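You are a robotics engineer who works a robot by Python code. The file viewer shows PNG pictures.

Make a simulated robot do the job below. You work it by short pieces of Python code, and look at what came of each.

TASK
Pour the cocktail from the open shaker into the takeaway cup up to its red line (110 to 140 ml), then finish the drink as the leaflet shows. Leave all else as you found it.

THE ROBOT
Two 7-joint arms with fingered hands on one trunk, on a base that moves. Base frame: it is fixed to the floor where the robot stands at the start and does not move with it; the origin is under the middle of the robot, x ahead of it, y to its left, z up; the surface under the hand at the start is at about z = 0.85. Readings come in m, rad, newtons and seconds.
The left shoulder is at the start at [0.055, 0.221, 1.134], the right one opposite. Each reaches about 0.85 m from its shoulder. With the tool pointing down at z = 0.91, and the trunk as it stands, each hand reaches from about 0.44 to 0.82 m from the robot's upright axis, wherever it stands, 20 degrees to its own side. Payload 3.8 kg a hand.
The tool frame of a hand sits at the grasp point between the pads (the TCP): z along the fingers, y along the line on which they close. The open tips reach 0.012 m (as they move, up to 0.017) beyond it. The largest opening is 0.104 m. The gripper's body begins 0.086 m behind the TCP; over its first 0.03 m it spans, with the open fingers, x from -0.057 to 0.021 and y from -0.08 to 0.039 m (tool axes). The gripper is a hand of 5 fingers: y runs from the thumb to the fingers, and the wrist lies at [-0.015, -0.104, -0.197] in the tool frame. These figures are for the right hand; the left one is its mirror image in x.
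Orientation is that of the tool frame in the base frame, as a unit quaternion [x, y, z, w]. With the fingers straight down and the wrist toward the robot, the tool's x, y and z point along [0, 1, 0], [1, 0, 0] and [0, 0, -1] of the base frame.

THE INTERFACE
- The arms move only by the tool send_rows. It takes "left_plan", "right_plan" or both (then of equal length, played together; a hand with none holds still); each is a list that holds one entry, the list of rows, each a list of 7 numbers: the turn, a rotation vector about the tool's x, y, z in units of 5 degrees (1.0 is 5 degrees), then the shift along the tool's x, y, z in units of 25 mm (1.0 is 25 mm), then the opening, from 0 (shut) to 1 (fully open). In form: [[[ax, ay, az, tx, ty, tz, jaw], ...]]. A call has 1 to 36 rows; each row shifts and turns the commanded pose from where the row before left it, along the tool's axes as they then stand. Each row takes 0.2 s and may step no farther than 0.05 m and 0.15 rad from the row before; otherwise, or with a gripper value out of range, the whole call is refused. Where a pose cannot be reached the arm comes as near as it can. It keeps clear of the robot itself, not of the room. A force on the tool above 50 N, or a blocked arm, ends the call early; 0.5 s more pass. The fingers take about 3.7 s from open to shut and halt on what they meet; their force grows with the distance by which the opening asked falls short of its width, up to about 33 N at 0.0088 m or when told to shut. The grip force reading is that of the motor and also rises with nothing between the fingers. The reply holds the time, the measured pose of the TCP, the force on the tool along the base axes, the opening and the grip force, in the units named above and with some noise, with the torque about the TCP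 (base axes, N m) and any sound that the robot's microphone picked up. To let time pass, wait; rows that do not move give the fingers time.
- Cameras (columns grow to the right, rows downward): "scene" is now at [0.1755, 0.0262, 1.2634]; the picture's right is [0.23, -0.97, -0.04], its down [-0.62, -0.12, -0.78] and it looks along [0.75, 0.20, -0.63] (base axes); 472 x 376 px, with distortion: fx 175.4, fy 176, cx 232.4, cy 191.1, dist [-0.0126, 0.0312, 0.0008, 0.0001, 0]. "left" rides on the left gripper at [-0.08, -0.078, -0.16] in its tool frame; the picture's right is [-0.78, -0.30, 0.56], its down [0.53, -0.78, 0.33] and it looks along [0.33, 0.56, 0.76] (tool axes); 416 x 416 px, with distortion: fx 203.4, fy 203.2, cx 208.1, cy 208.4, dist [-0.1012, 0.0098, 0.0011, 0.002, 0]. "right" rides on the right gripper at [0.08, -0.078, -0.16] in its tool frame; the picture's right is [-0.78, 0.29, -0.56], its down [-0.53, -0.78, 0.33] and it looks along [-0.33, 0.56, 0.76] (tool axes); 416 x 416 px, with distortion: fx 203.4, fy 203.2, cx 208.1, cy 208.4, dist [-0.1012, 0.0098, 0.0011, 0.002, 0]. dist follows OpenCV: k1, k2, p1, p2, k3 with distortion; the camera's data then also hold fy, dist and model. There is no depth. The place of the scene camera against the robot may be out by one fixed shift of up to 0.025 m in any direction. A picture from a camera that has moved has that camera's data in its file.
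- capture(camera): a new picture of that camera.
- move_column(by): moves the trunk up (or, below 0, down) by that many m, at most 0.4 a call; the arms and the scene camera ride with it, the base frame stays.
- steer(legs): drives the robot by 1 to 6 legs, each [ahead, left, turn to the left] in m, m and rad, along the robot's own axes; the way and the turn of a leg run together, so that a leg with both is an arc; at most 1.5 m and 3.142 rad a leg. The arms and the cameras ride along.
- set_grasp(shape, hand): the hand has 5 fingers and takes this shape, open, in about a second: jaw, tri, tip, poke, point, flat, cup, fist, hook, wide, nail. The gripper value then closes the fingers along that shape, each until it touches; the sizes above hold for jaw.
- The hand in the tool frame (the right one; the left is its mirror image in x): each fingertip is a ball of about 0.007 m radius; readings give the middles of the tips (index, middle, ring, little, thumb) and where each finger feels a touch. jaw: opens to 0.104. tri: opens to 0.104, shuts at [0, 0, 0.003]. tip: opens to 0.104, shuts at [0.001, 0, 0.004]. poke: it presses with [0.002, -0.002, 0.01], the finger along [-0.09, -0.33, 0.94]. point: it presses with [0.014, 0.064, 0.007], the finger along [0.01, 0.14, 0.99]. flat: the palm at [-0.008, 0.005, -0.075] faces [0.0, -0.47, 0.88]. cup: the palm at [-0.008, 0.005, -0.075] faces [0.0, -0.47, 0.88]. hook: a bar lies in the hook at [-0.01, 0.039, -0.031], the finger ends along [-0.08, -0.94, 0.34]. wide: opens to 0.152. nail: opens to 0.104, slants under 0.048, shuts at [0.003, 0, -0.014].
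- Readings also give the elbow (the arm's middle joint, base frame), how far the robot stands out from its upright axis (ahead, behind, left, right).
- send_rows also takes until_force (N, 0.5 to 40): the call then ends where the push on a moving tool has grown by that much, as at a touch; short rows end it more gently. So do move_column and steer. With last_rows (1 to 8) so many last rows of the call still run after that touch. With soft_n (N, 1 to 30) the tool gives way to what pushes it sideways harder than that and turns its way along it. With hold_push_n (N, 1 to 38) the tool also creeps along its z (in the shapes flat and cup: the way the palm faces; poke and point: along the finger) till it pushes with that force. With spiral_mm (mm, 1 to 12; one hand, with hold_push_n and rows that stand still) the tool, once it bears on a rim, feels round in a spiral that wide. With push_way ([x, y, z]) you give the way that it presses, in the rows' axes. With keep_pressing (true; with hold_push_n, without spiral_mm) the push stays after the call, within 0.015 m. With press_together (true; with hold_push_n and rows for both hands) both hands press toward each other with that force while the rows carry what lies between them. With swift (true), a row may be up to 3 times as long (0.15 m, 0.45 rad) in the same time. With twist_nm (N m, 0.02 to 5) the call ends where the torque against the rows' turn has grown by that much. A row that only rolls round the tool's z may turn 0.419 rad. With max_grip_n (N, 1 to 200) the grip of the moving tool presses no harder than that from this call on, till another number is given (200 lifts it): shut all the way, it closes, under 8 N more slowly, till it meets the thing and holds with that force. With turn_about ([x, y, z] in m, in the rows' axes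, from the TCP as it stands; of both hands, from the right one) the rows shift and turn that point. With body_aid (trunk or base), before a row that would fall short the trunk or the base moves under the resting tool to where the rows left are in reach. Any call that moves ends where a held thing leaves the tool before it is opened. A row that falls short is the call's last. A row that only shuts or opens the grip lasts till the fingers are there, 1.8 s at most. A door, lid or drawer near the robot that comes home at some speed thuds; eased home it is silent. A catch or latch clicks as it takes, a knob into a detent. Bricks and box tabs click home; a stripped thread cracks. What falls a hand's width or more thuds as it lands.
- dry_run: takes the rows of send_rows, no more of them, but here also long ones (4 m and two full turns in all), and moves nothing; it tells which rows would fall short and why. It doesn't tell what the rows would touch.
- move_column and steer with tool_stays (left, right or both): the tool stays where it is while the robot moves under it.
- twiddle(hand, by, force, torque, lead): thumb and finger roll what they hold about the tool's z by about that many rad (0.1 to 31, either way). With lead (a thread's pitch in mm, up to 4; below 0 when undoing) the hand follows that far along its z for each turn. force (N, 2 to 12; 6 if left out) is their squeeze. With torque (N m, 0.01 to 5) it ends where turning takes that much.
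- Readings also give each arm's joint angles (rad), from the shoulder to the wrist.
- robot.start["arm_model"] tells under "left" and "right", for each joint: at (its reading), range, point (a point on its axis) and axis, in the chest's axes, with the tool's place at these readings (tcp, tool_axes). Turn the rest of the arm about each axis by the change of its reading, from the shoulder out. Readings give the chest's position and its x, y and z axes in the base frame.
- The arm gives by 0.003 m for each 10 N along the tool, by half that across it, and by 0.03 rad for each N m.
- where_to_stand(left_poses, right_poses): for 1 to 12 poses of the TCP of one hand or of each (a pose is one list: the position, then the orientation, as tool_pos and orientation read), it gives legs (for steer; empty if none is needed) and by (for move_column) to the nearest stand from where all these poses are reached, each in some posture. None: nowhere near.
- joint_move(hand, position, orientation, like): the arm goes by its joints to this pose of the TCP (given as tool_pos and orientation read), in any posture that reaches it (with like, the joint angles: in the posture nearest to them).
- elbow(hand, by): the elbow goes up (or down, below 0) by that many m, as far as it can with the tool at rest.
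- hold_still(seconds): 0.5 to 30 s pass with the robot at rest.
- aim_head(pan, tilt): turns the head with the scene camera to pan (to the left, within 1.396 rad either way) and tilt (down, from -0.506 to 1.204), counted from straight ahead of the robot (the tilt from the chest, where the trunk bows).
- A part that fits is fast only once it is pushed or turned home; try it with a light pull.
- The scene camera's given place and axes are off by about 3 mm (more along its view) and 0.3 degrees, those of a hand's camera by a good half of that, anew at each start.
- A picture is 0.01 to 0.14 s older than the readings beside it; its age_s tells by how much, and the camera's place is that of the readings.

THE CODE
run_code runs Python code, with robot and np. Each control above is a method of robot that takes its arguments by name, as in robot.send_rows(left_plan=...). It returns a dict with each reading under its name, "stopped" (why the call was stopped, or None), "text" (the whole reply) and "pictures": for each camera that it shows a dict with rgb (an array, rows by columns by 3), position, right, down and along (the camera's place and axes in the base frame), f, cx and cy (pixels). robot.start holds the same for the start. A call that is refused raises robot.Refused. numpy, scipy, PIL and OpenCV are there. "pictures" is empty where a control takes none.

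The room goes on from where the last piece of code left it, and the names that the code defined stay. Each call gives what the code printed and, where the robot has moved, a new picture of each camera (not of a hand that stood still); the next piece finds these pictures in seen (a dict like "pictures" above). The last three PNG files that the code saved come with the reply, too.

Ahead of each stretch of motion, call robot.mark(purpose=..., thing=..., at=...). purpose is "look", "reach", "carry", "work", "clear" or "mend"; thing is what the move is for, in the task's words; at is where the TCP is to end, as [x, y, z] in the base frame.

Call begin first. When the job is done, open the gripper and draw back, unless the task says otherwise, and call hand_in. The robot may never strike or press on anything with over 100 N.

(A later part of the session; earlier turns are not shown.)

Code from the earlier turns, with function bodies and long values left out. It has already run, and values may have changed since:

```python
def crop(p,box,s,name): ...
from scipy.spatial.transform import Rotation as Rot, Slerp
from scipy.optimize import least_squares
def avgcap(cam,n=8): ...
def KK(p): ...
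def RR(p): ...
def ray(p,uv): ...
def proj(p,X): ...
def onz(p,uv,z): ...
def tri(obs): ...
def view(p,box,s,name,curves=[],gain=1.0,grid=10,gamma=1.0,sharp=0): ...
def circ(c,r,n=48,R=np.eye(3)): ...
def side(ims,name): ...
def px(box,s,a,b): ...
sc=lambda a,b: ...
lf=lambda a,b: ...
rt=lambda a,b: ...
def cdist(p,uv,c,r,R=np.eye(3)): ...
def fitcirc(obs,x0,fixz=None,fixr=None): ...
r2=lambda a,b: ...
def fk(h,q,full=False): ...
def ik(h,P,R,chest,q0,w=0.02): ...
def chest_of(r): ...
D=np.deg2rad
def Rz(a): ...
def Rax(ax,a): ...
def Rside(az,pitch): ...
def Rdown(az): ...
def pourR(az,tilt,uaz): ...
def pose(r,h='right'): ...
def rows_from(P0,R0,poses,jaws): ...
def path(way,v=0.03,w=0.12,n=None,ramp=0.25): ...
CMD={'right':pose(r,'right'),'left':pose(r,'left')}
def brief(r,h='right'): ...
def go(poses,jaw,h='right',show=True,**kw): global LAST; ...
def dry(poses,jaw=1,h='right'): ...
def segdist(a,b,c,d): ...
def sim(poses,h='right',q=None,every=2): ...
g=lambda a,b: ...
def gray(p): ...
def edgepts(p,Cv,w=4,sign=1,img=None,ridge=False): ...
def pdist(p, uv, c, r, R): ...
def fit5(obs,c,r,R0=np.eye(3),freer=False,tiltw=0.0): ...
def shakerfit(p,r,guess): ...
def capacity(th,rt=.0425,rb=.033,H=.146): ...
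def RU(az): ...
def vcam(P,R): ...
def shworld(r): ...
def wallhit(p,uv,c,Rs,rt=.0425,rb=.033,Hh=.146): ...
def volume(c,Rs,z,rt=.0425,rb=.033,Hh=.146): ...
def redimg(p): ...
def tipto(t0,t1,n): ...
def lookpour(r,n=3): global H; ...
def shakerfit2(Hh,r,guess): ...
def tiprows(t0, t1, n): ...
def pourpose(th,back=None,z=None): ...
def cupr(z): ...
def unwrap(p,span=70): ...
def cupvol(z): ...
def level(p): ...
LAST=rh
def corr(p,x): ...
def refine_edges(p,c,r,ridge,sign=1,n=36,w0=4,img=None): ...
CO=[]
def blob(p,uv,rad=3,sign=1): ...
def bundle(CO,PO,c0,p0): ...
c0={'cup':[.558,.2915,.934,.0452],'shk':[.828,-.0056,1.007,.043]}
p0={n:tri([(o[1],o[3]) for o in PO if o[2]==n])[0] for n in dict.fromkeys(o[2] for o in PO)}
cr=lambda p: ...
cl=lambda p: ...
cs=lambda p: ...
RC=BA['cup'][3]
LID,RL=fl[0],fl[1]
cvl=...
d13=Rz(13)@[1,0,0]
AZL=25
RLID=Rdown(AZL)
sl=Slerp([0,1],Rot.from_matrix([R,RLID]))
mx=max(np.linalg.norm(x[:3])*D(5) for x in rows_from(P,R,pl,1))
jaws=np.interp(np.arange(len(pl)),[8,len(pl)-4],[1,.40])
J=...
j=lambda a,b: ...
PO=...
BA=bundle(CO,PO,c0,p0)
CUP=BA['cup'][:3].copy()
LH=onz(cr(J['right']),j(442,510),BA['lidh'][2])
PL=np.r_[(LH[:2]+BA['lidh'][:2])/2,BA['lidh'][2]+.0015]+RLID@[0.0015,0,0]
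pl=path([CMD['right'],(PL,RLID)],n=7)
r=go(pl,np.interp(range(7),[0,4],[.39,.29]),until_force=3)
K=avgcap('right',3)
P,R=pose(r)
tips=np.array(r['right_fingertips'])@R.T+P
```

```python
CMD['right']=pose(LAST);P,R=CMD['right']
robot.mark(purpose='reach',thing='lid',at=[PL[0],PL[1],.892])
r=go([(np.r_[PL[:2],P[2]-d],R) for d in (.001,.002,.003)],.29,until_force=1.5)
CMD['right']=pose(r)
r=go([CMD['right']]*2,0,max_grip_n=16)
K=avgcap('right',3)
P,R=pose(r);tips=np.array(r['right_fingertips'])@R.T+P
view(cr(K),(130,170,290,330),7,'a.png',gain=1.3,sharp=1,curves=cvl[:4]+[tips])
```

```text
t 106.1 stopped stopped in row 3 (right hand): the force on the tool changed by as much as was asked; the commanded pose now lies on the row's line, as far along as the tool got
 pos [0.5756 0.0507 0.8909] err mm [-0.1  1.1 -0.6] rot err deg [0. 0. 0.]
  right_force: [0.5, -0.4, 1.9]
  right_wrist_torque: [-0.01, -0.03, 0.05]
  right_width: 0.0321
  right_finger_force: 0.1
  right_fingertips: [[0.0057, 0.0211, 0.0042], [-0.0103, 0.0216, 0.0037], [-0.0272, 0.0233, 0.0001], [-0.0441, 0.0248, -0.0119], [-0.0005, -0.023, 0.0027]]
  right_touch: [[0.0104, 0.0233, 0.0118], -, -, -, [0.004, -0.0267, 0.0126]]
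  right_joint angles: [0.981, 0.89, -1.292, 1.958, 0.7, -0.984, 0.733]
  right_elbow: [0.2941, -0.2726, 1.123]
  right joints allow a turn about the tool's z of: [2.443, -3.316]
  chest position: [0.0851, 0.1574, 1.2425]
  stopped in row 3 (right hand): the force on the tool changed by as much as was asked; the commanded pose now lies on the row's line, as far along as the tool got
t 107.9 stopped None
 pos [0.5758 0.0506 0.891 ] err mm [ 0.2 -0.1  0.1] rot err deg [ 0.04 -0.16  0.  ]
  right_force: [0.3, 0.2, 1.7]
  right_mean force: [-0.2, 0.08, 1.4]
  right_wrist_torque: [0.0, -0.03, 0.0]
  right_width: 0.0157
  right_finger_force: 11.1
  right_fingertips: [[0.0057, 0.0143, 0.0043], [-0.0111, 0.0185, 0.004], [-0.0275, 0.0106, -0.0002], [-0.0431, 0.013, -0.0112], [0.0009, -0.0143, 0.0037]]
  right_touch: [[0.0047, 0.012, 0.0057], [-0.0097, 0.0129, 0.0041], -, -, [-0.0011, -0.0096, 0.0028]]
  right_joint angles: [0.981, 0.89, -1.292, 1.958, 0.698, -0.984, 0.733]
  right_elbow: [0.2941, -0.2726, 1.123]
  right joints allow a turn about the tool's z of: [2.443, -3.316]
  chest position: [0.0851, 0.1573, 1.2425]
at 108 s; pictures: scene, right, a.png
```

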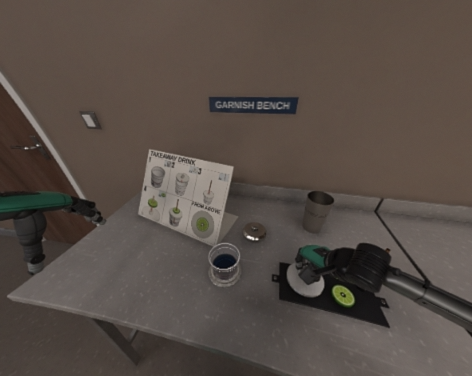

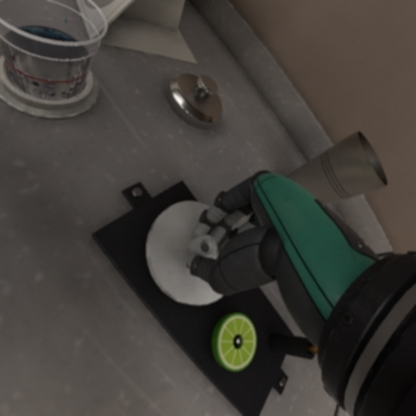

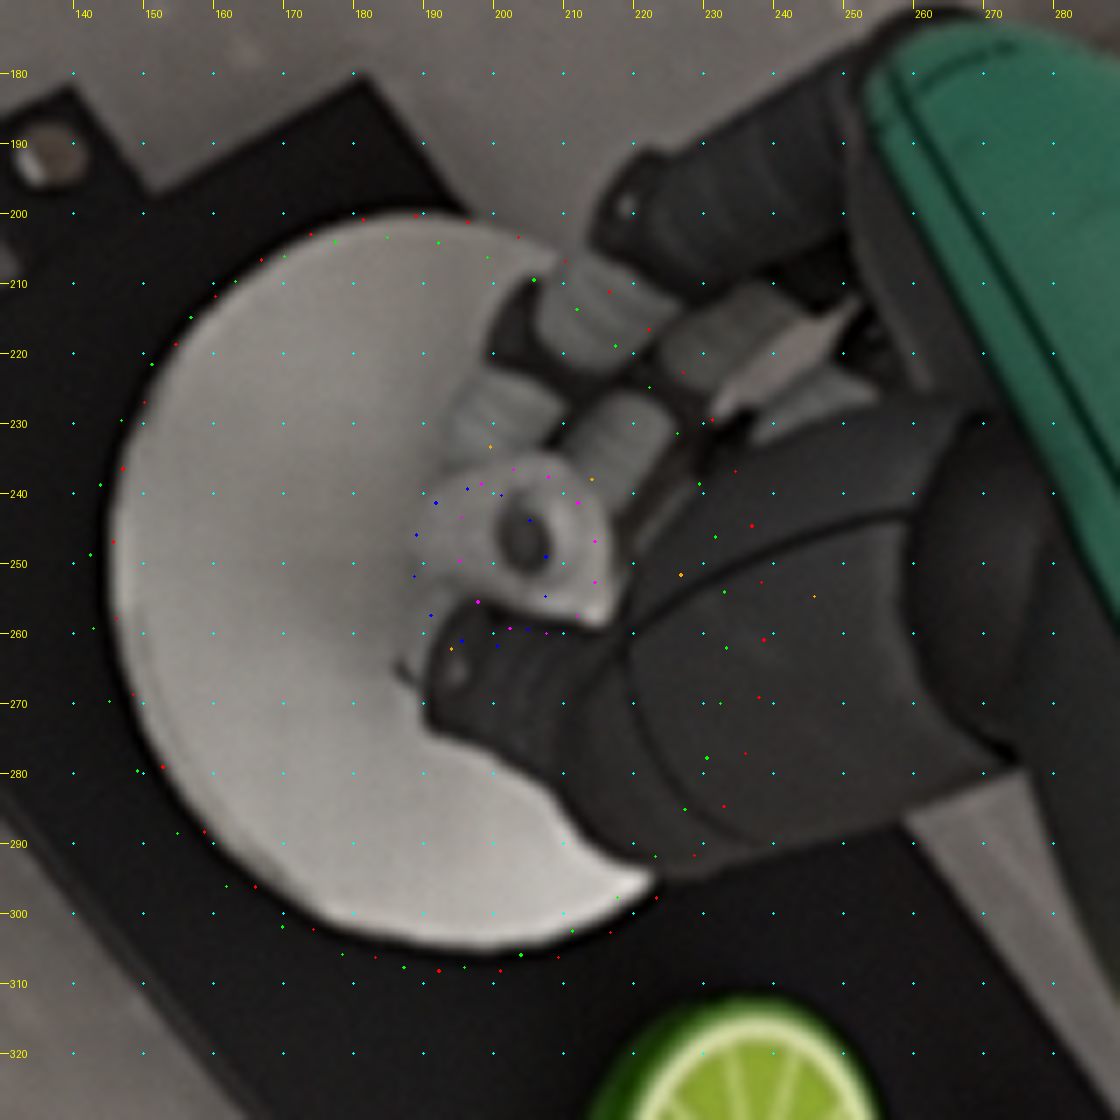

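```python
CMD['right']=pose(LAST);P,R=CMD['right']
RCUP=Rdown(35)
PC=np.r_[CUP[:2],.98]+RCUP@[.002,-.001,0]
pl=[(P+[0,0,d],R) for d in (.001,.004,.009,.016,.025)]
pl2=path([pl[-1],(P+[0,0.01,.06],R),(np.array([.568,.16,1.0]),Rdown(30)),(PC,RCUP)],v=.025,ramp=.25)
pl=pl+pl2[1:]
robot.mark(purpose='carry',thing='lid',at=[PC[0],PC[1],.947])
r=go(pl,0)
M={c:avgcap(c,5) for c in ['scene','left','right']}
P,R=pose(r);lc=P+R@[-.002,.001,.0105];Rl=R@np.diag([1,-1,-1])
cv=[circ(lc,RL,36,Rl),circ(lc-Rl[:,2]*.009,RL,36,Rl),circ(CUP,RC,36)]
view(cr(M['right']),(110,170,270,330),7,'a.png',gain=1.3,sharp=1,curves=cv)
view(cl(M['left']),(310,30,416,170),8,'b.png',gain=1.3,sharp=1,curves=cv)
view(cs(M['scene']),(190,210,270,300),10,'c.png',gain=1.3,sharp=1,curves=cv)
```

```text
t 112.2 stopped None
 pos [0.559  0.2906 0.98  ] err mm [-0.5 -0.2  0. ] rot err deg [ 0.06  0.36 -0.03]
  right_force: [0.3, 0.2, 0.2]
  right_wrist_torque: [-0.02, 0.02, -0.02]
  right_width: 0.0157
  right_finger_force: 11.1
  right_fingertips: [[0.0063, 0.0137, 0.0034], [-0.0111, 0.0185, 0.004], [-0.0275, 0.0106, -0.0002], [-0.0431, 0.013, -0.0112], [-0.0006, -0.0138, 0.0036]]
  right_touch: [[0.0022, 0.0106, 0.004], [-0.0097, 0.0131, 0.004], -, -, [-0.0016, -0.0102, 0.0026]]
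  right_joint angles: [1.227, 0.215, -1.339, 1.677, 0.74, -1.281, 0.806]
  right_elbow: [0.3992, -0.0963, 1.135]
  right joints allow a turn about the tool's z of: [1.745, -1.92]
  chest position: [0.0857, 0.1571, 1.2425]
at 112 s; pictures: scene, right, a.png, b.png, c.png
```

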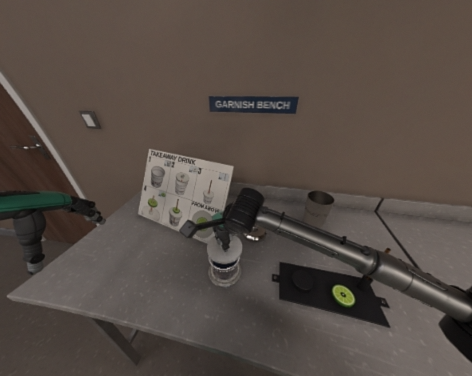

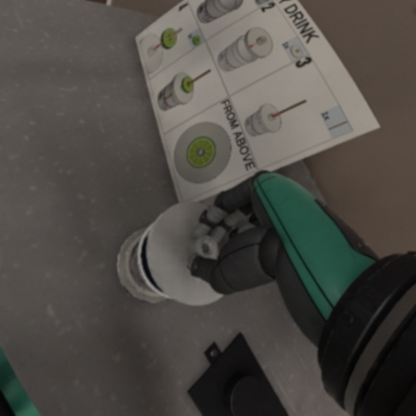

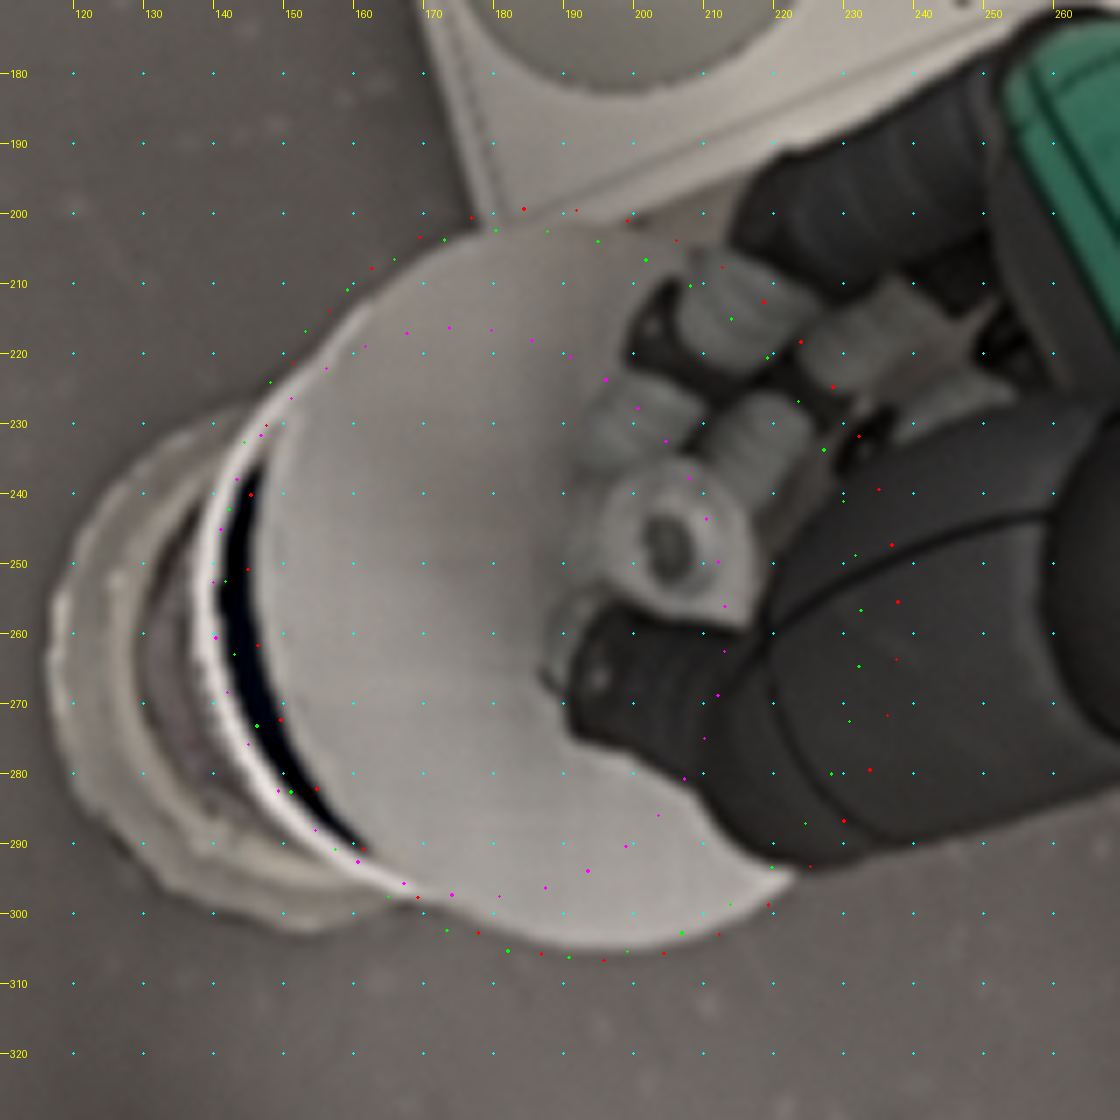

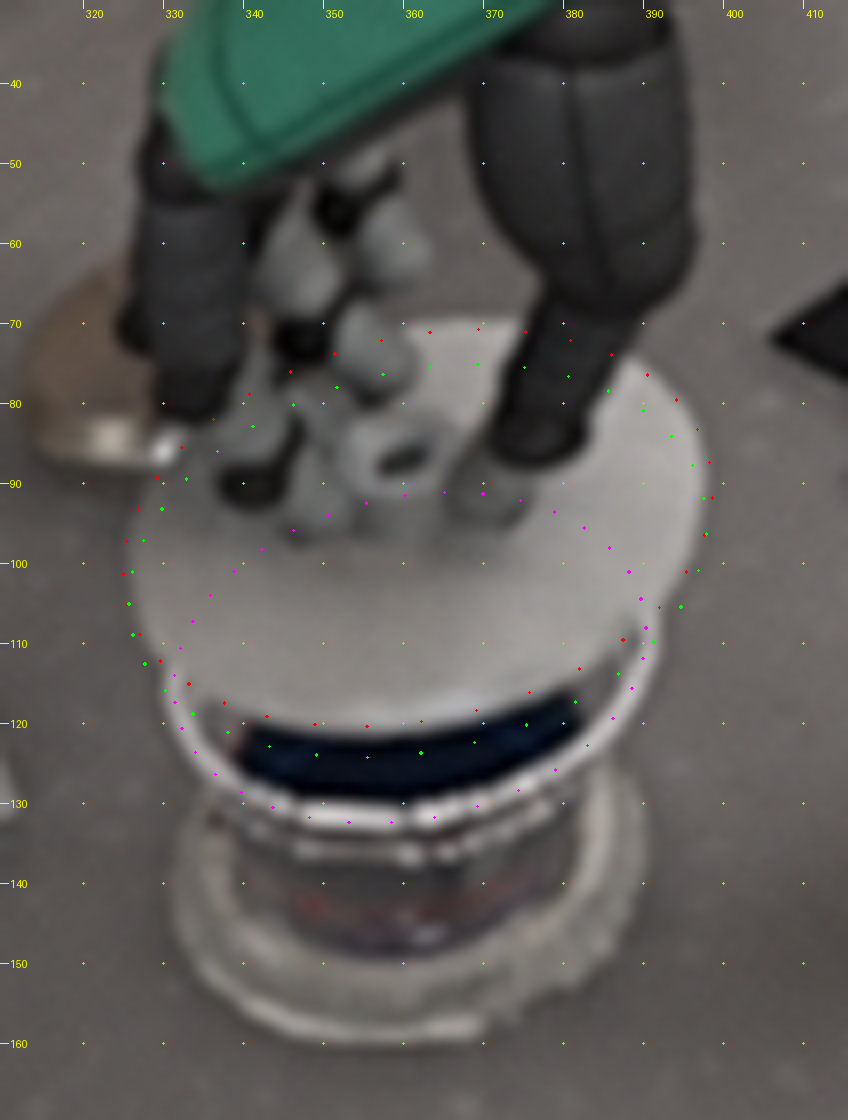

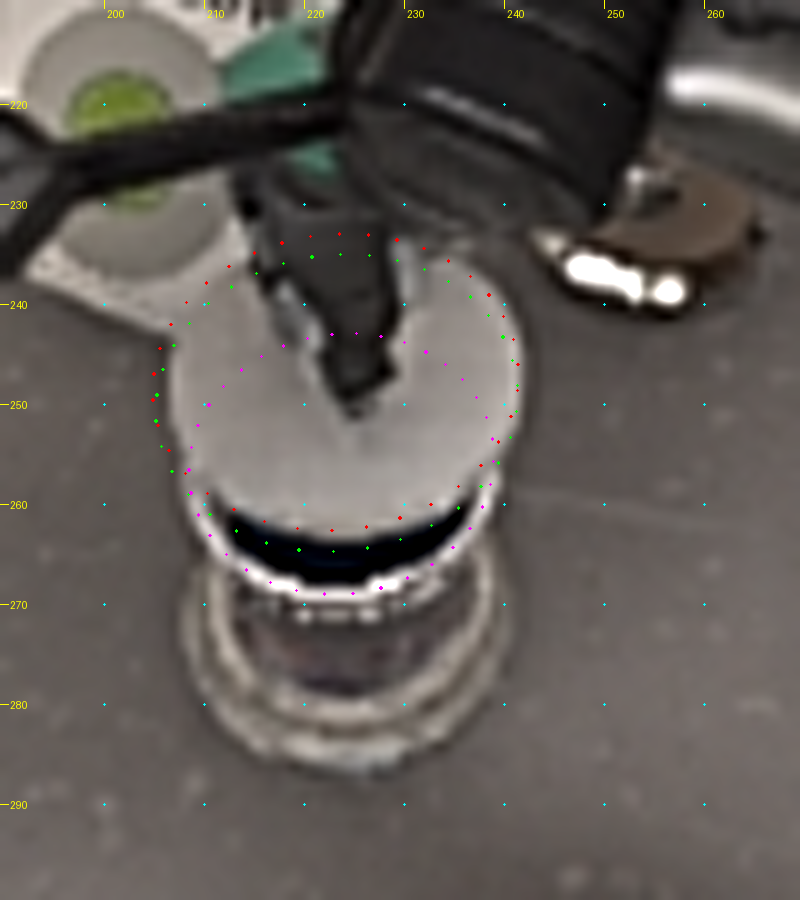

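```python
from scipy.spatial import ConvexHull
def sildist(p,uv,c,r,R,h):
    U=proj(p,np.r_[circ(c,r,180,R),circ(c-R[:,2]*h,r,180,R)]);eq=ConvexHull(U).equations
    return (np.array(uv)@eq[:,:2].T+eq[:,2]).max(1)
def fitdisc(sil,holes,c,r,h,hb,R0=np.eye(3),rw=1.0,tw=0.02):
    def un(x): return c+x[:3]*1e-3,r+x[5]*1e-3,Rot.from_rotvec([D(x[3]),D(x[4]),0]).as_matrix()@R0
    def f(x):
        cc,rr,R=un(x)
        return np.concatenate([sildist(p,uv,cc,rr,R,h) for p,uv in sil]+[2*(proj(p,cc+R[:,2]*hb)-uv) for p,uv in holes]+[[x[5]*rw],x[3:5]*tw])
    s=least_squares(f,np.zeros(6),jac=lambda x:np.array([(f(x+dx)-f(x-dx))/.1 for dx in np.eye(6)*.05]).T,loss='soft_l1',f_scale=.5)
    cc,rr,R=un(s.x);print('centre',cc,'r',round(rr,4),'normal',R[:,2],'tilt',np.rad2deg(np.arccos(R[2,2])).round(1),'rms',np.sqrt(np.mean(s.fun**2)).round(2),'sd',(np.sqrt(np.diag(np.linalg.inv(s.jac.T@s.jac)))*.4).round(2))
    return cc,rr,R
sr=[px((110,170),7,*q) for q in [(250,560),(256,640),(282,720),(325,795),(362,845),(450,907),(520,935),(600,948),(680,941),(750,915),(790,885),(380,290),(430,250),(480,230),(560,220),(640,232),(262,480)]]
sl_=[px((310,30),8,*q) for q in [(128,570),(135,520),(140,630),(250,725),(320,735),(400,733),(480,722),(560,695),(665,595),(695,540),(706,480),(690,410),(640,360),(420,323),(500,318)]]
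ss=[px((190,210),10,*q) for q in [(168,380),(175,440),(230,513),(290,537),(350,541),(410,530),(460,502),(505,440),(522,370),(512,320),(480,277)]]
Mr,Ml,Ms=cr(M['right']),cl(M['left']),cs(M['scene'])
hol=[(Mr,px((110,170),7,668,549)),(Ml,px((310,30),8,402,459))]
print(tri(hol))
fd=fitdisc([(Mr,sr),(Ml,sl_),(Ms,ss)],hol,lc,RL,.009,.0105)
fd1=fitdisc([(Mr,sr)],hol[:1],lc,fd[1],.009,.0105,rw=10)
# where the cup's rim lies in these same views
for p,pts in ((Mr,[px((110,170),7,*q) for q in [(207,580),(215,500),(245,430),(290,378),(222,680),(262,770),(320,840),(385,885)]]),(Ml,[px((310,30),8,*q) for q in [(171,690),(200,755),(280,803),(370,816),(470,803),(570,758),(640,675),(651,620)]]),(Ms,[px((190,210),10,*q) for q in [(196,510),(240,565),(330,589),(420,570),(480,510)]])):
    X=onz(p,pts,CUP[2]);s=least_squares(lambda x:np.linalg.norm(X[:,:2]-x,axis=1)-RC,CUP[:2]);print('cup',s.x,np.abs(s.fun).max())
cv=[circ(fd[0],fd[1],36,fd[2]),circ(fd[0]-fd[2][:,2]*.009,fd[1],36,fd[2]),circ(CUP,RC,36)]
side([view(Mr,(130,190,240,315),6,None,gain=1.3,sharp=1,curves=cv),view(Ml,(315,50,410,160),7,None,gain=1.3,sharp=1,curves=cv)],'a.png')
view(M['right'],(135,0,385,205),5,'b.png',gain=1.6,sharp=1,grid=0)
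```

```text
(array([0.5609, 0.2886, 0.9832]), [array([ 0.7, -0.7]), array([0.5, 0.4])])
centre [0.5622 0.2885 0.9711] r 0.0507 normal [-0.0181  0.0048  0.9998] tilt 1.1 rms 0.54 sd [0.35 0.18 0.52 0.57 0.68 0.19]
centre [0.5625 0.2883 0.9698] r 0.0507 normal [-0.0366 -0.0016  0.9993] tilt 2.1 rms 0.32 sd [0.25 0.19 0.51 0.79 1.52 0.04]
cup [0.5605 0.2913] 0.0013648729581860058
cup [0.5623 0.2886] 0.0010603159007198798
cup [0.5622 0.2901] 0.0007766066161562918
at 112 s; pictures: a.png, b.png
```

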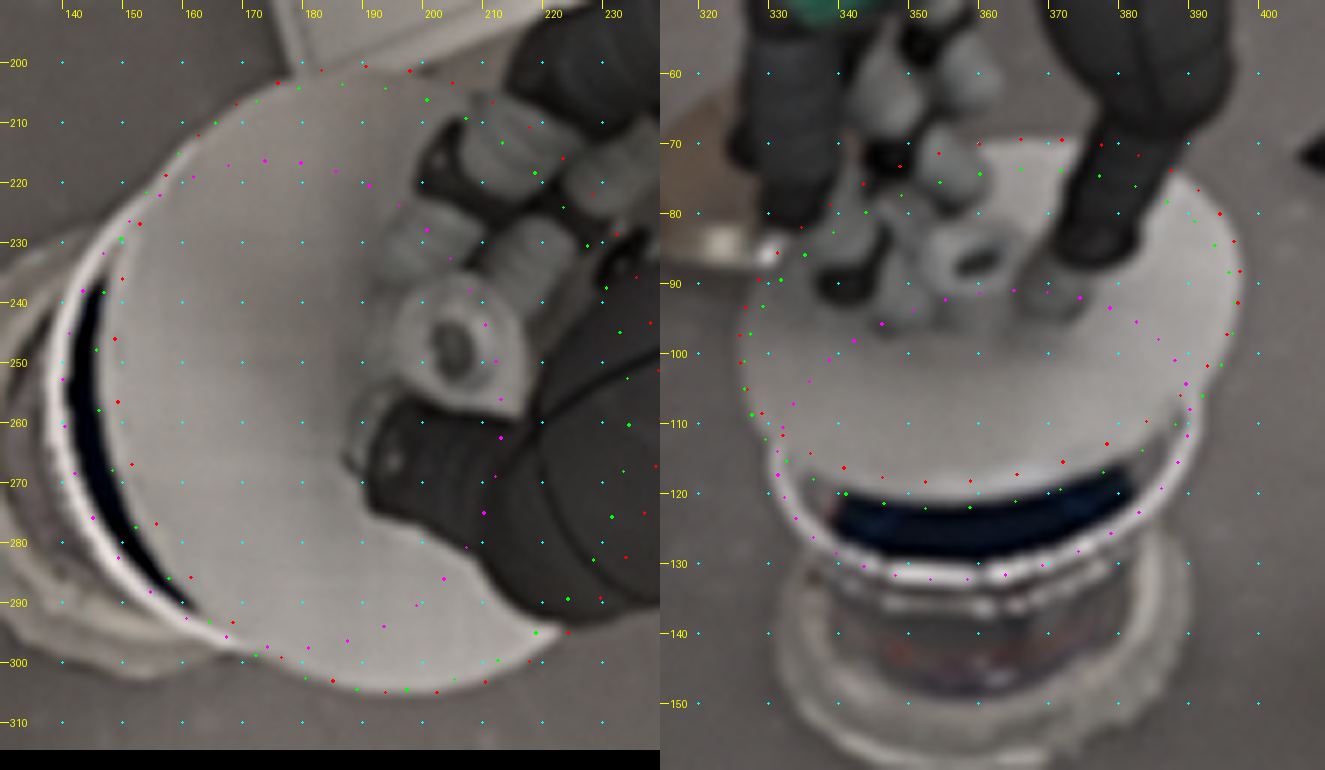

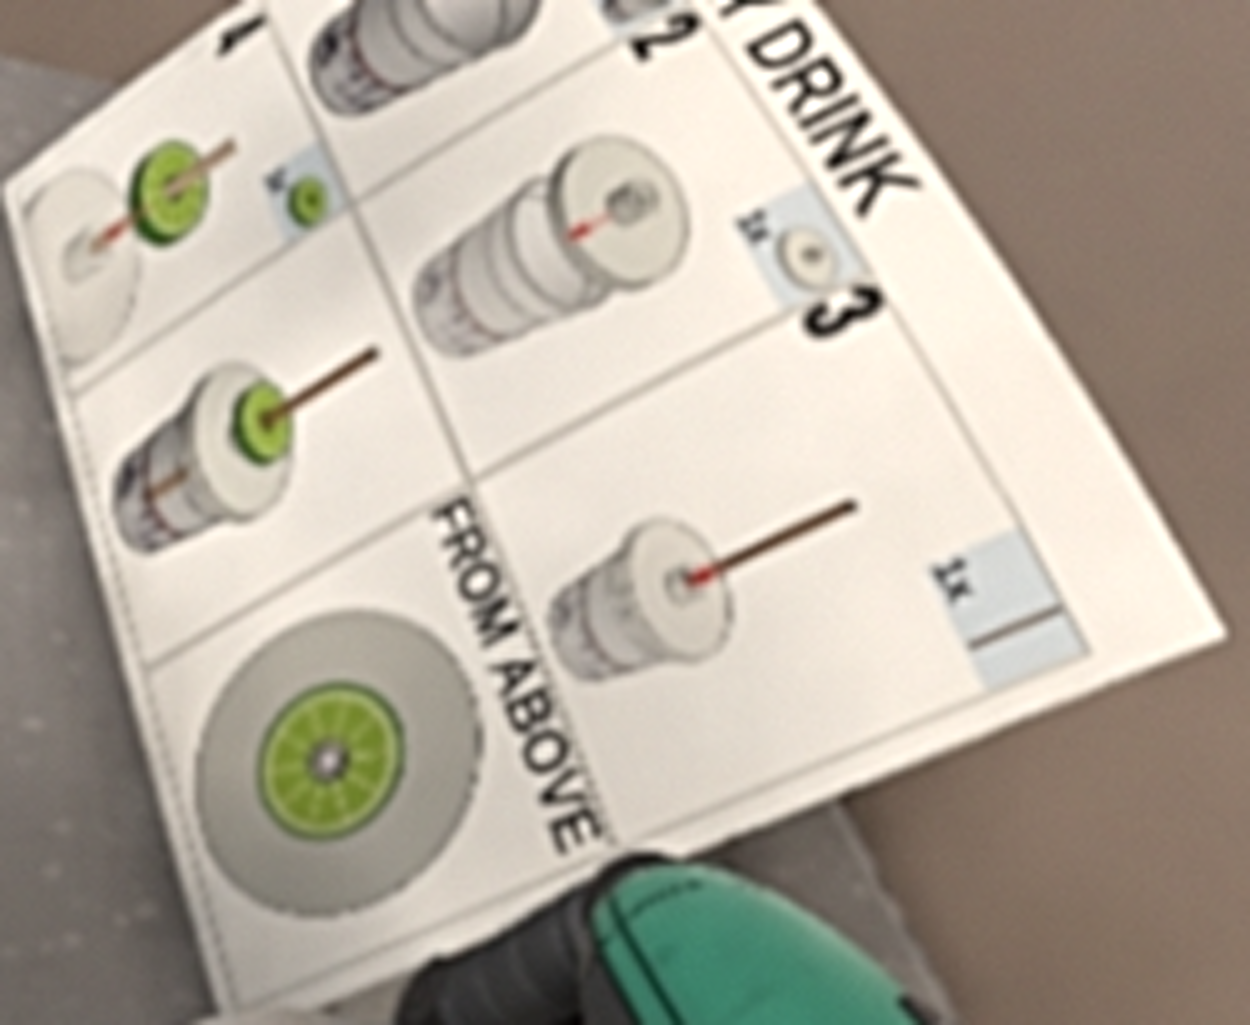

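```python
CMD['right']=pose(LAST);P,R=CMD['right']
LT=(R.T@(fd[0]-P),R.T@fd[2])
n_=np.array([-.02,.004,1]);n_/=np.linalg.norm(n_)
RP=Rot.from_rotvec(np.cross(n_,[0,0,1])).as_matrix()@R
CXY=np.array([.5616,.2899])
tcp_for=lambda z:np.r_[CXY,z]-RP@LT[0]
robot.mark(purpose='carry',thing='lid',at=tcp_for(.935).tolist())
pl=path([(P,R),(tcp_for(.948),RP)],n=5,ramp=.15)+[(tcp_for(z),RP) for z in np.arange(.946,.9305,-.0015)]
r=go(pl,0,until_force=3)
P,R=pose(r);print('lid top',P+R@LT[0])
def looklid(r):
    global M
    M={c:avgcap(c,4) for c in ['scene','left','right']}
    P,R=pose(r);cv=[circ(P+R@LT[0],.0507,36),circ(P+R@LT[0]-[0,0,.009],.0507,36)]
    side([view(cr(M['right']),(125,190,240,315),6,None,gain=1.3,sharp=1,curves=cv),view(cl(M['left']),(315,60,410,170),7,None,gain=1.3,sharp=1,curves=cv)],'a.png')
    view(cs(M['scene']),(190,210,270,300),9,'b.png',gain=1.3,sharp=1,curves=cv)
looklid(r)
```

```text
t 115.8 stopped stopped in row 16 (right hand): the force on the tool changed by as much as was asked; the commanded pose now lies on the row's line, as far along as the tool got
 pos [0.5588 0.2937 0.9462] err mm [0.2 1.7 6.2] rot err deg [-0.01 -0.23 -0.  ]
  right_force: [-0.3, -0.6, 1.0]
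  right_wrist_torque: [0.01, 0.01, 0.02]
  right_width: 0.017
  right_finger_force: 15.5
  right_fingertips: [[0.0063, 0.0137, 0.0034], [-0.0114, 0.0174, 0.0026], [-0.0275, 0.0106, -0.0002], [-0.0431, 0.013, -0.0112], [0.0004, -0.0146, 0.0014]]
  right_touch: [[0.0031, 0.0109, 0.0041], [-0.0099, 0.0127, 0.0044], -, -, [-0.0006, -0.0087, 0.0027]]
  right_joint angles: [1.171, 0.206, -1.365, 1.635, 0.702, -1.225, 0.805]
  right_elbow: [0.3898, -0.0925, 1.117]
  right joints allow a turn about the tool's z of: [1.745, -1.92]
  chest position: [0.0855, 0.1571, 1.2425]
  stopped in row 16 (right hand): the force on the tool changed by as much as was asked; the commanded pose now lies on the row's line, as far along as the tool got
lid top [0.5618 0.2916 0.9372]
at 116 s; pictures: scene, right, a.png, b.png
```

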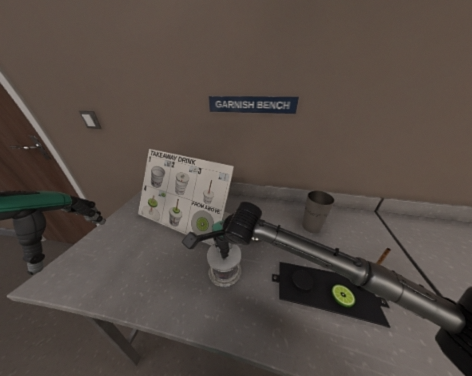

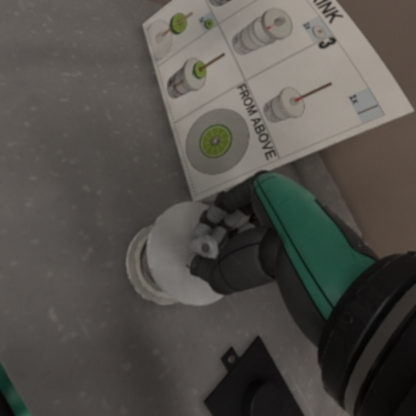

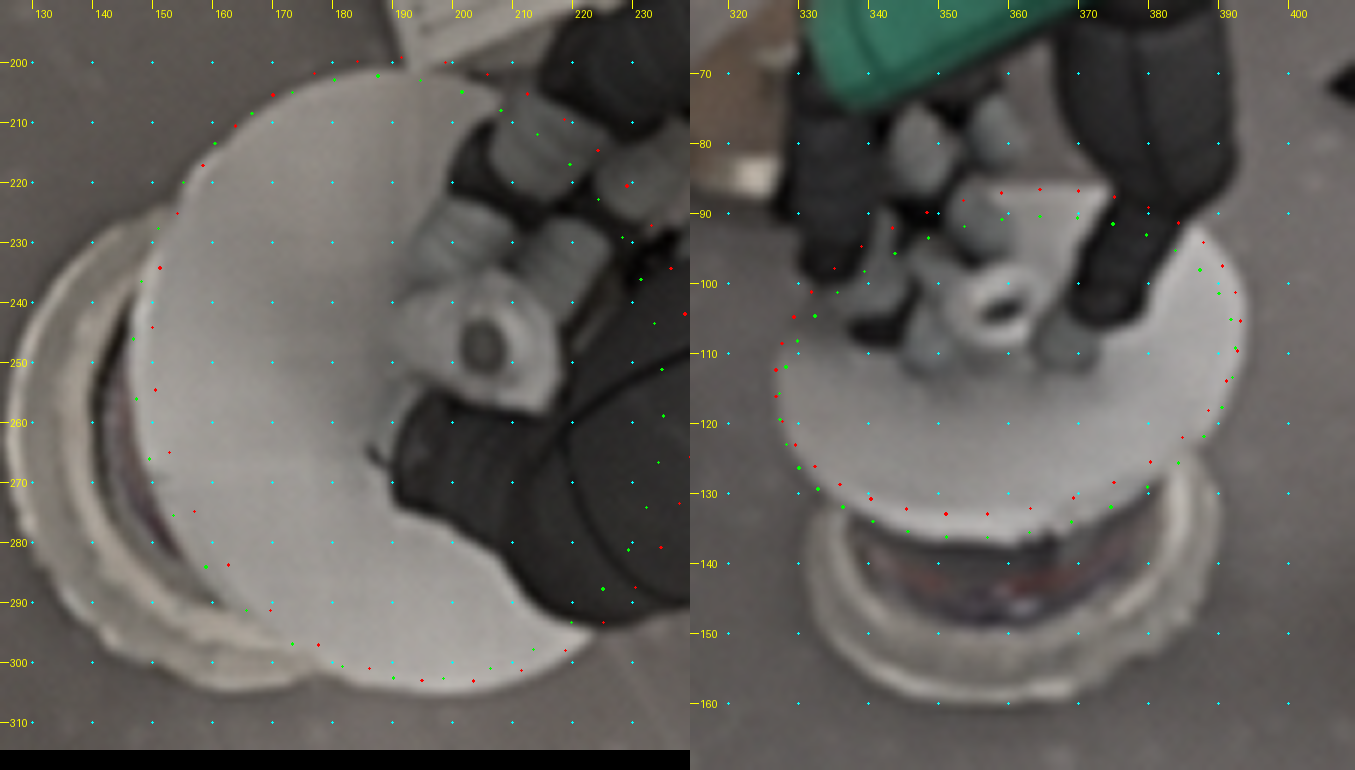

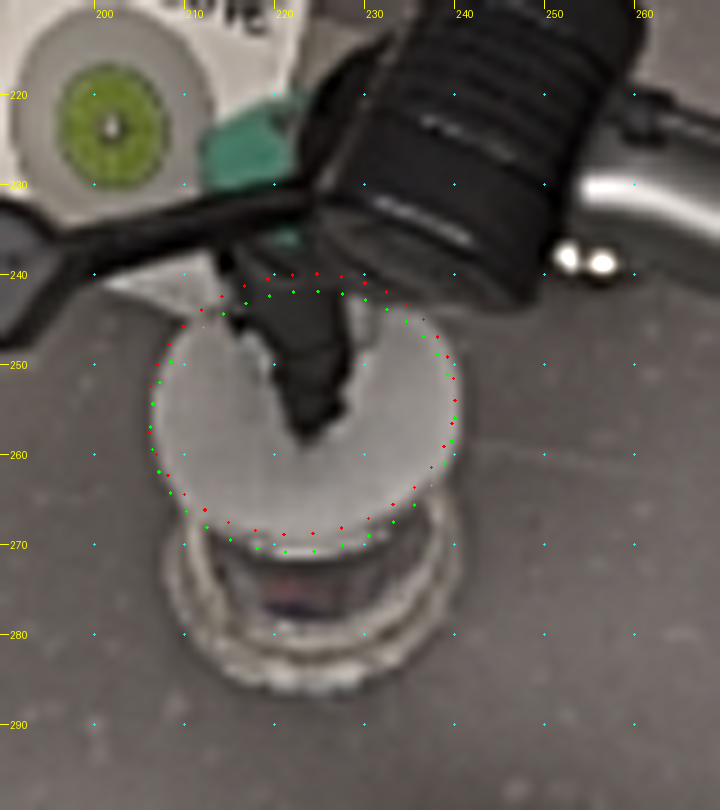

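```python
CMD['right']=pose(LAST)
robot.mark(purpose='work',thing='press the lid onto the takeaway cup',at=tcp_for(.933).tolist())
r=go([CMD['right']]*7,0,hold_push_n=15)
P,R=pose(r);print('lid top',P+R@LT[0])
looklid(r)
```

```text
t 117.4 stopped None
 pos [0.5589 0.2936 0.9443] err mm [ 0.1 -0.1 -1.9] rot err deg [ 0.46 -0.11  0.1 ]
  right_force: [-1.2, -0.3, 14.9]
  right_mean force: [-0.87, -0.01, 11.91]
  right_wrist_torque: [-0.03, 0.08, -0.01]
  right_width: 0.017
  right_finger_force: 16.2
  right_fingertips: [[0.0056, 0.0133, 0.0035], [-0.0114, 0.0174, 0.0026], [-0.0275, 0.0106, -0.0002], [-0.0431, 0.013, -0.0112], [0.0005, -0.014, 0.0029]]
  right_touch: [[0.0043, 0.0121, 0.0047], [-0.0102, 0.0131, 0.005], -, -, [0.0006, -0.0118, 0.006]]
  right_joint angles: [1.164, 0.208, -1.365, 1.634, 0.695, -1.215, 0.803]
  right_elbow: [0.3928, -0.0951, 1.1157]
  right joints allow a turn about the tool's z of: [1.745, -1.92]
  chest position: [0.0827, 0.1566, 1.2422]
  heard: snap
lid top [0.5619 0.2916 0.9353]
at 117 s; pictures: scene, a.png, b.png
```

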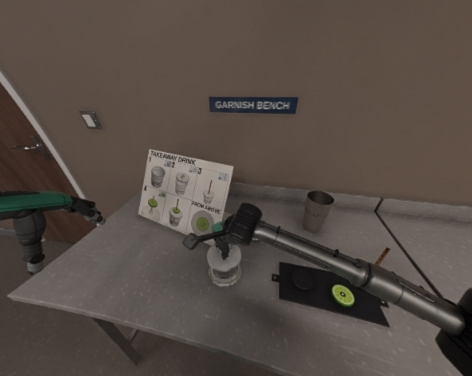

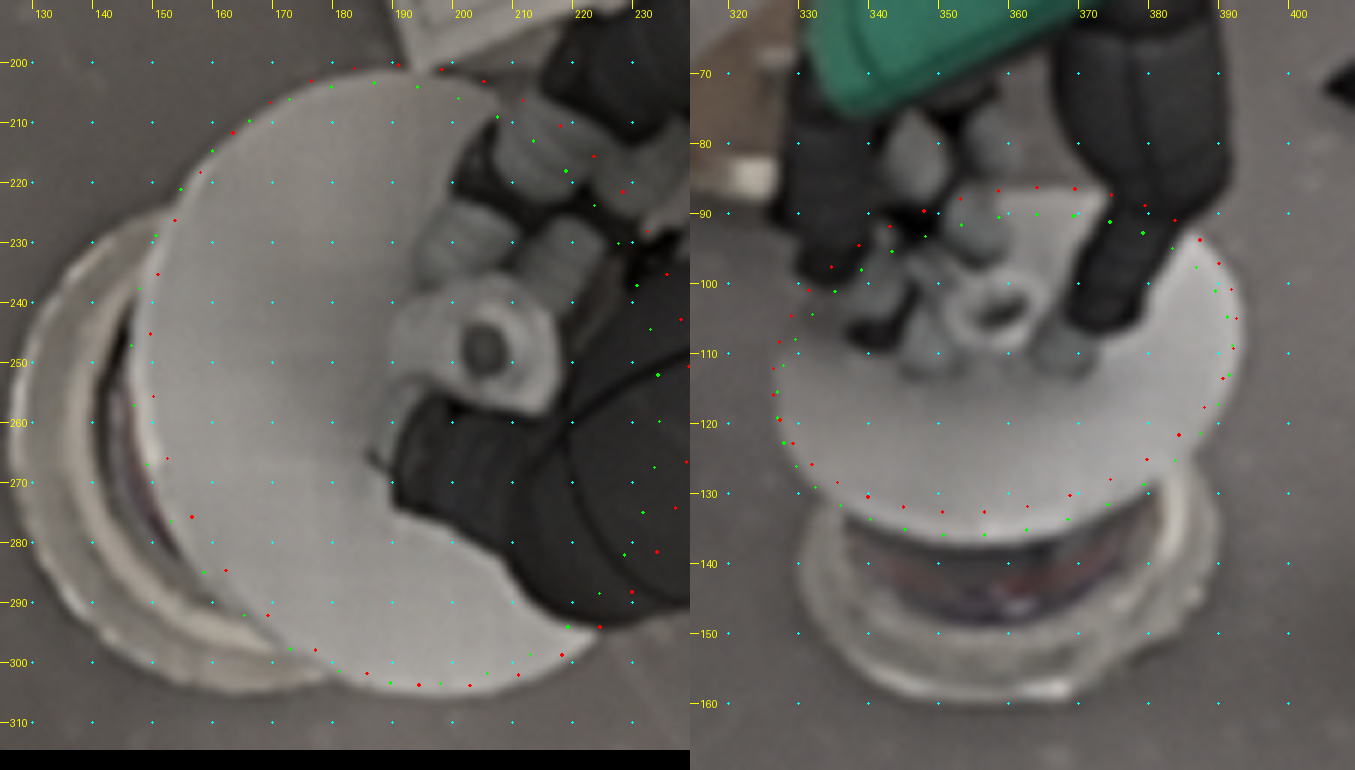

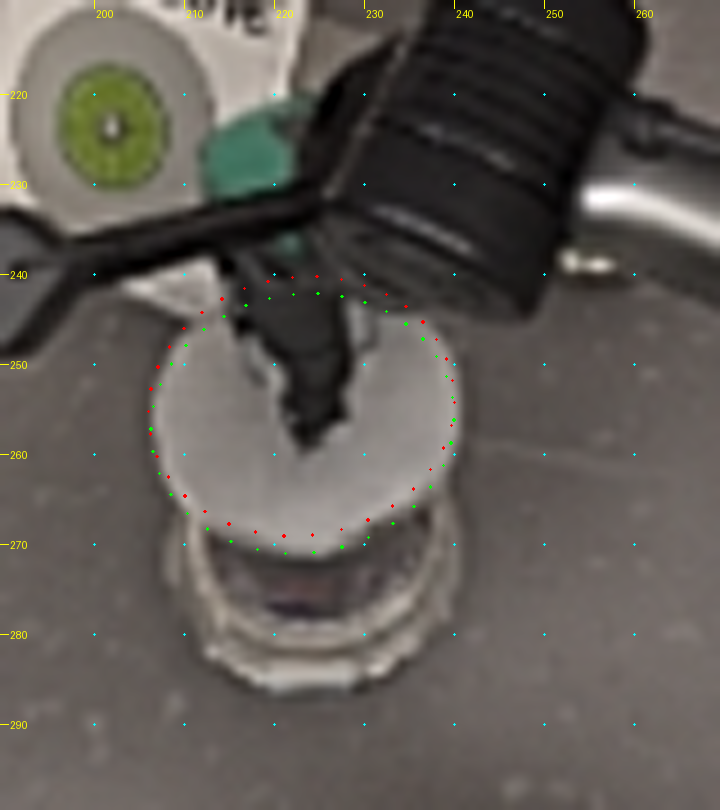

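```python
CMD['right']=pose(LAST);P,R=CMD['right']
robot.mark(purpose='work',thing='check the lid with a light pull',at=(P+[0,0,.003]).tolist())
r=go([(P+[0,0,d],R) for d in (.0015,.003,.004,.004,.004)],0,show=False)
print(r['right_tool_pos'],r['right_force'],r.get('right_mean force'),r['stopped'])
if r['right_mean force'][2]>-.8 and r['right_tool_pos'][2]<.9475:
    CMD['right']=pose(r);P,R=CMD['right']
    r=go([(P+[0,0,d],R) for d in (.0007,.0014,.0021,.0028)],0,until_force=max(0,r['right_mean force'][2])+3)
rh=robot.hold_still(seconds=1);print(rh['right_tool_pos'],rh['right_mean force'],rh.get('heard'));LAST=rh
looklid(rh)
```

```text
[0.5588, 0.2933, 0.9444] [-0.5, 2.7, 9.0] [-0.14, 2.24, 8.88] None
t 119.5 stopped None
 pos [0.5589 0.2934 0.9445] err mm [ 0.1  0.1 -2.7] rot err deg [-0.15  0.21  0.  ]
  right_force: [-0.3, 1.3, 3.7]
  right_wrist_torque: [0.01, -0.03, 0.0]
  right_width: 0.0169
  right_finger_force: 15.5
  right_fingertips: [[0.0056, 0.0133, 0.0035], [-0.0101, 0.0174, 0.0032], [-0.0275, 0.0106, -0.0002], [-0.0431, 0.013, -0.0112], [0.0005, -0.014, 0.0029]]
  right_touch: [[0.0035, 0.0111, 0.0037], [-0.0095, 0.0132, 0.005], -, -, [-0.0001, -0.0095, 0.0032]]
  right_joint angles: [1.164, 0.208, -1.363, 1.635, 0.695, -1.22, 0.803]
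  right_elbow: [0.3905, -0.0953, 1.113]
  right joints allow a turn about the tool's z of: [1.745, -1.92]
  chest position: [0.0848, 0.1568, 1.2428]
[0.5589, 0.2932, 0.9445] [-0.94, 0.6, 3.92] None
at 121 s; pictures: scene, a.png, b.png
```

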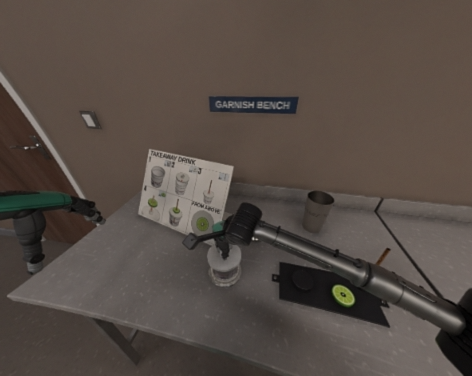

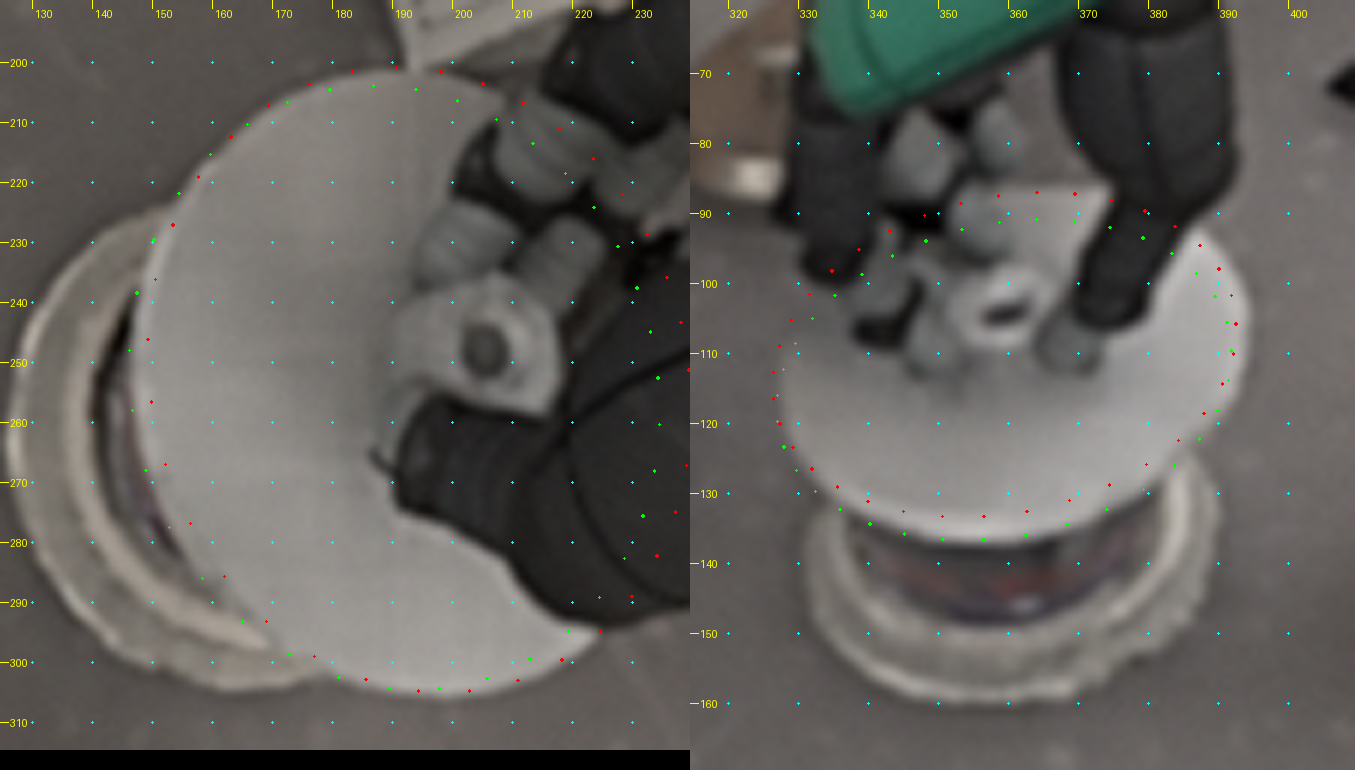

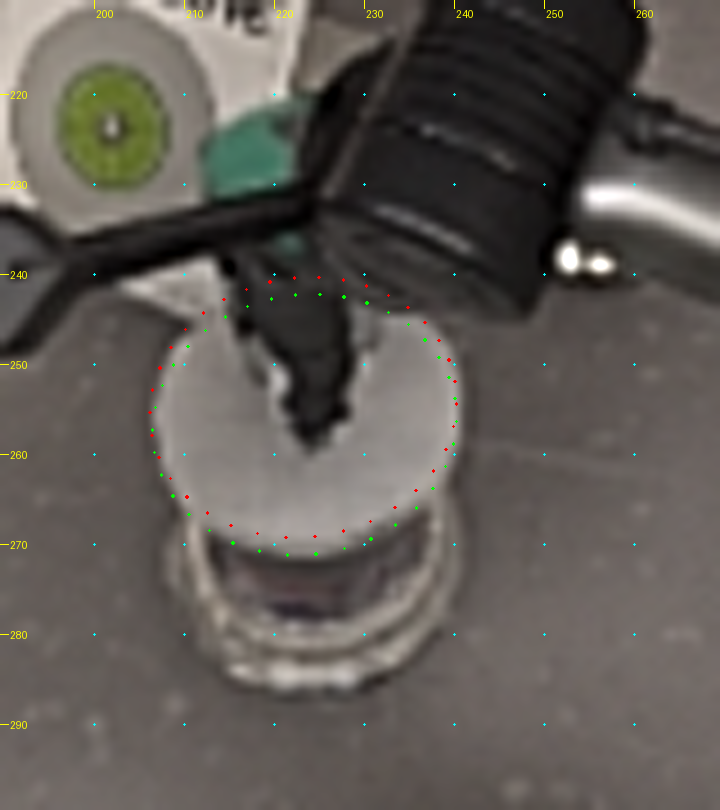

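```python
CMD['right']=pose(LAST);P,R=CMD['right']
robot.mark(purpose='work',thing='check the lid with a light pull',at=(P+[0,0,.002]).tolist())
r=go([(P+[0,0,d],R) for d in (.0015,.003,.0042)+(.0042,)*5],0)
looklid(r)
```

```text
t 122.2 stopped None
 pos [0.5594 0.292  0.9468] err mm [ 0.5 -1.2 -1.9] rot err deg [-0.25  0.26  0.  ]
  right_force: [-0.4, 0.2, -1.2]
  right_mean force: [-0.3, -0.01, -1.38]
  right_wrist_torque: [-0.01, 0.05, -0.01]
  right_width: 0.0173
  right_finger_force: 13.2
  right_fingertips: [[0.0061, 0.0137, 0.0026], [-0.0111, 0.0179, 0.0036], [-0.0275, 0.0106, -0.0002], [-0.0431, 0.013, -0.0112], [-0.0012, -0.0126, 0.0023]]
  right_touch: [[0.0019, 0.0106, 0.0025], [-0.0099, 0.0126, 0.0035], -, -, [-0.0022, -0.009, 0.0033]]
  right_joint angles: [1.168, 0.209, -1.36, 1.639, 0.702, -1.229, 0.801]
  right_elbow: [0.3884, -0.0968, 1.1162]
  right joints allow a turn about the tool's z of: [1.745, -1.92]
  chest position: [0.0859, 0.157, 1.2417]
at 122 s; pictures: scene, a.png, b.png
```

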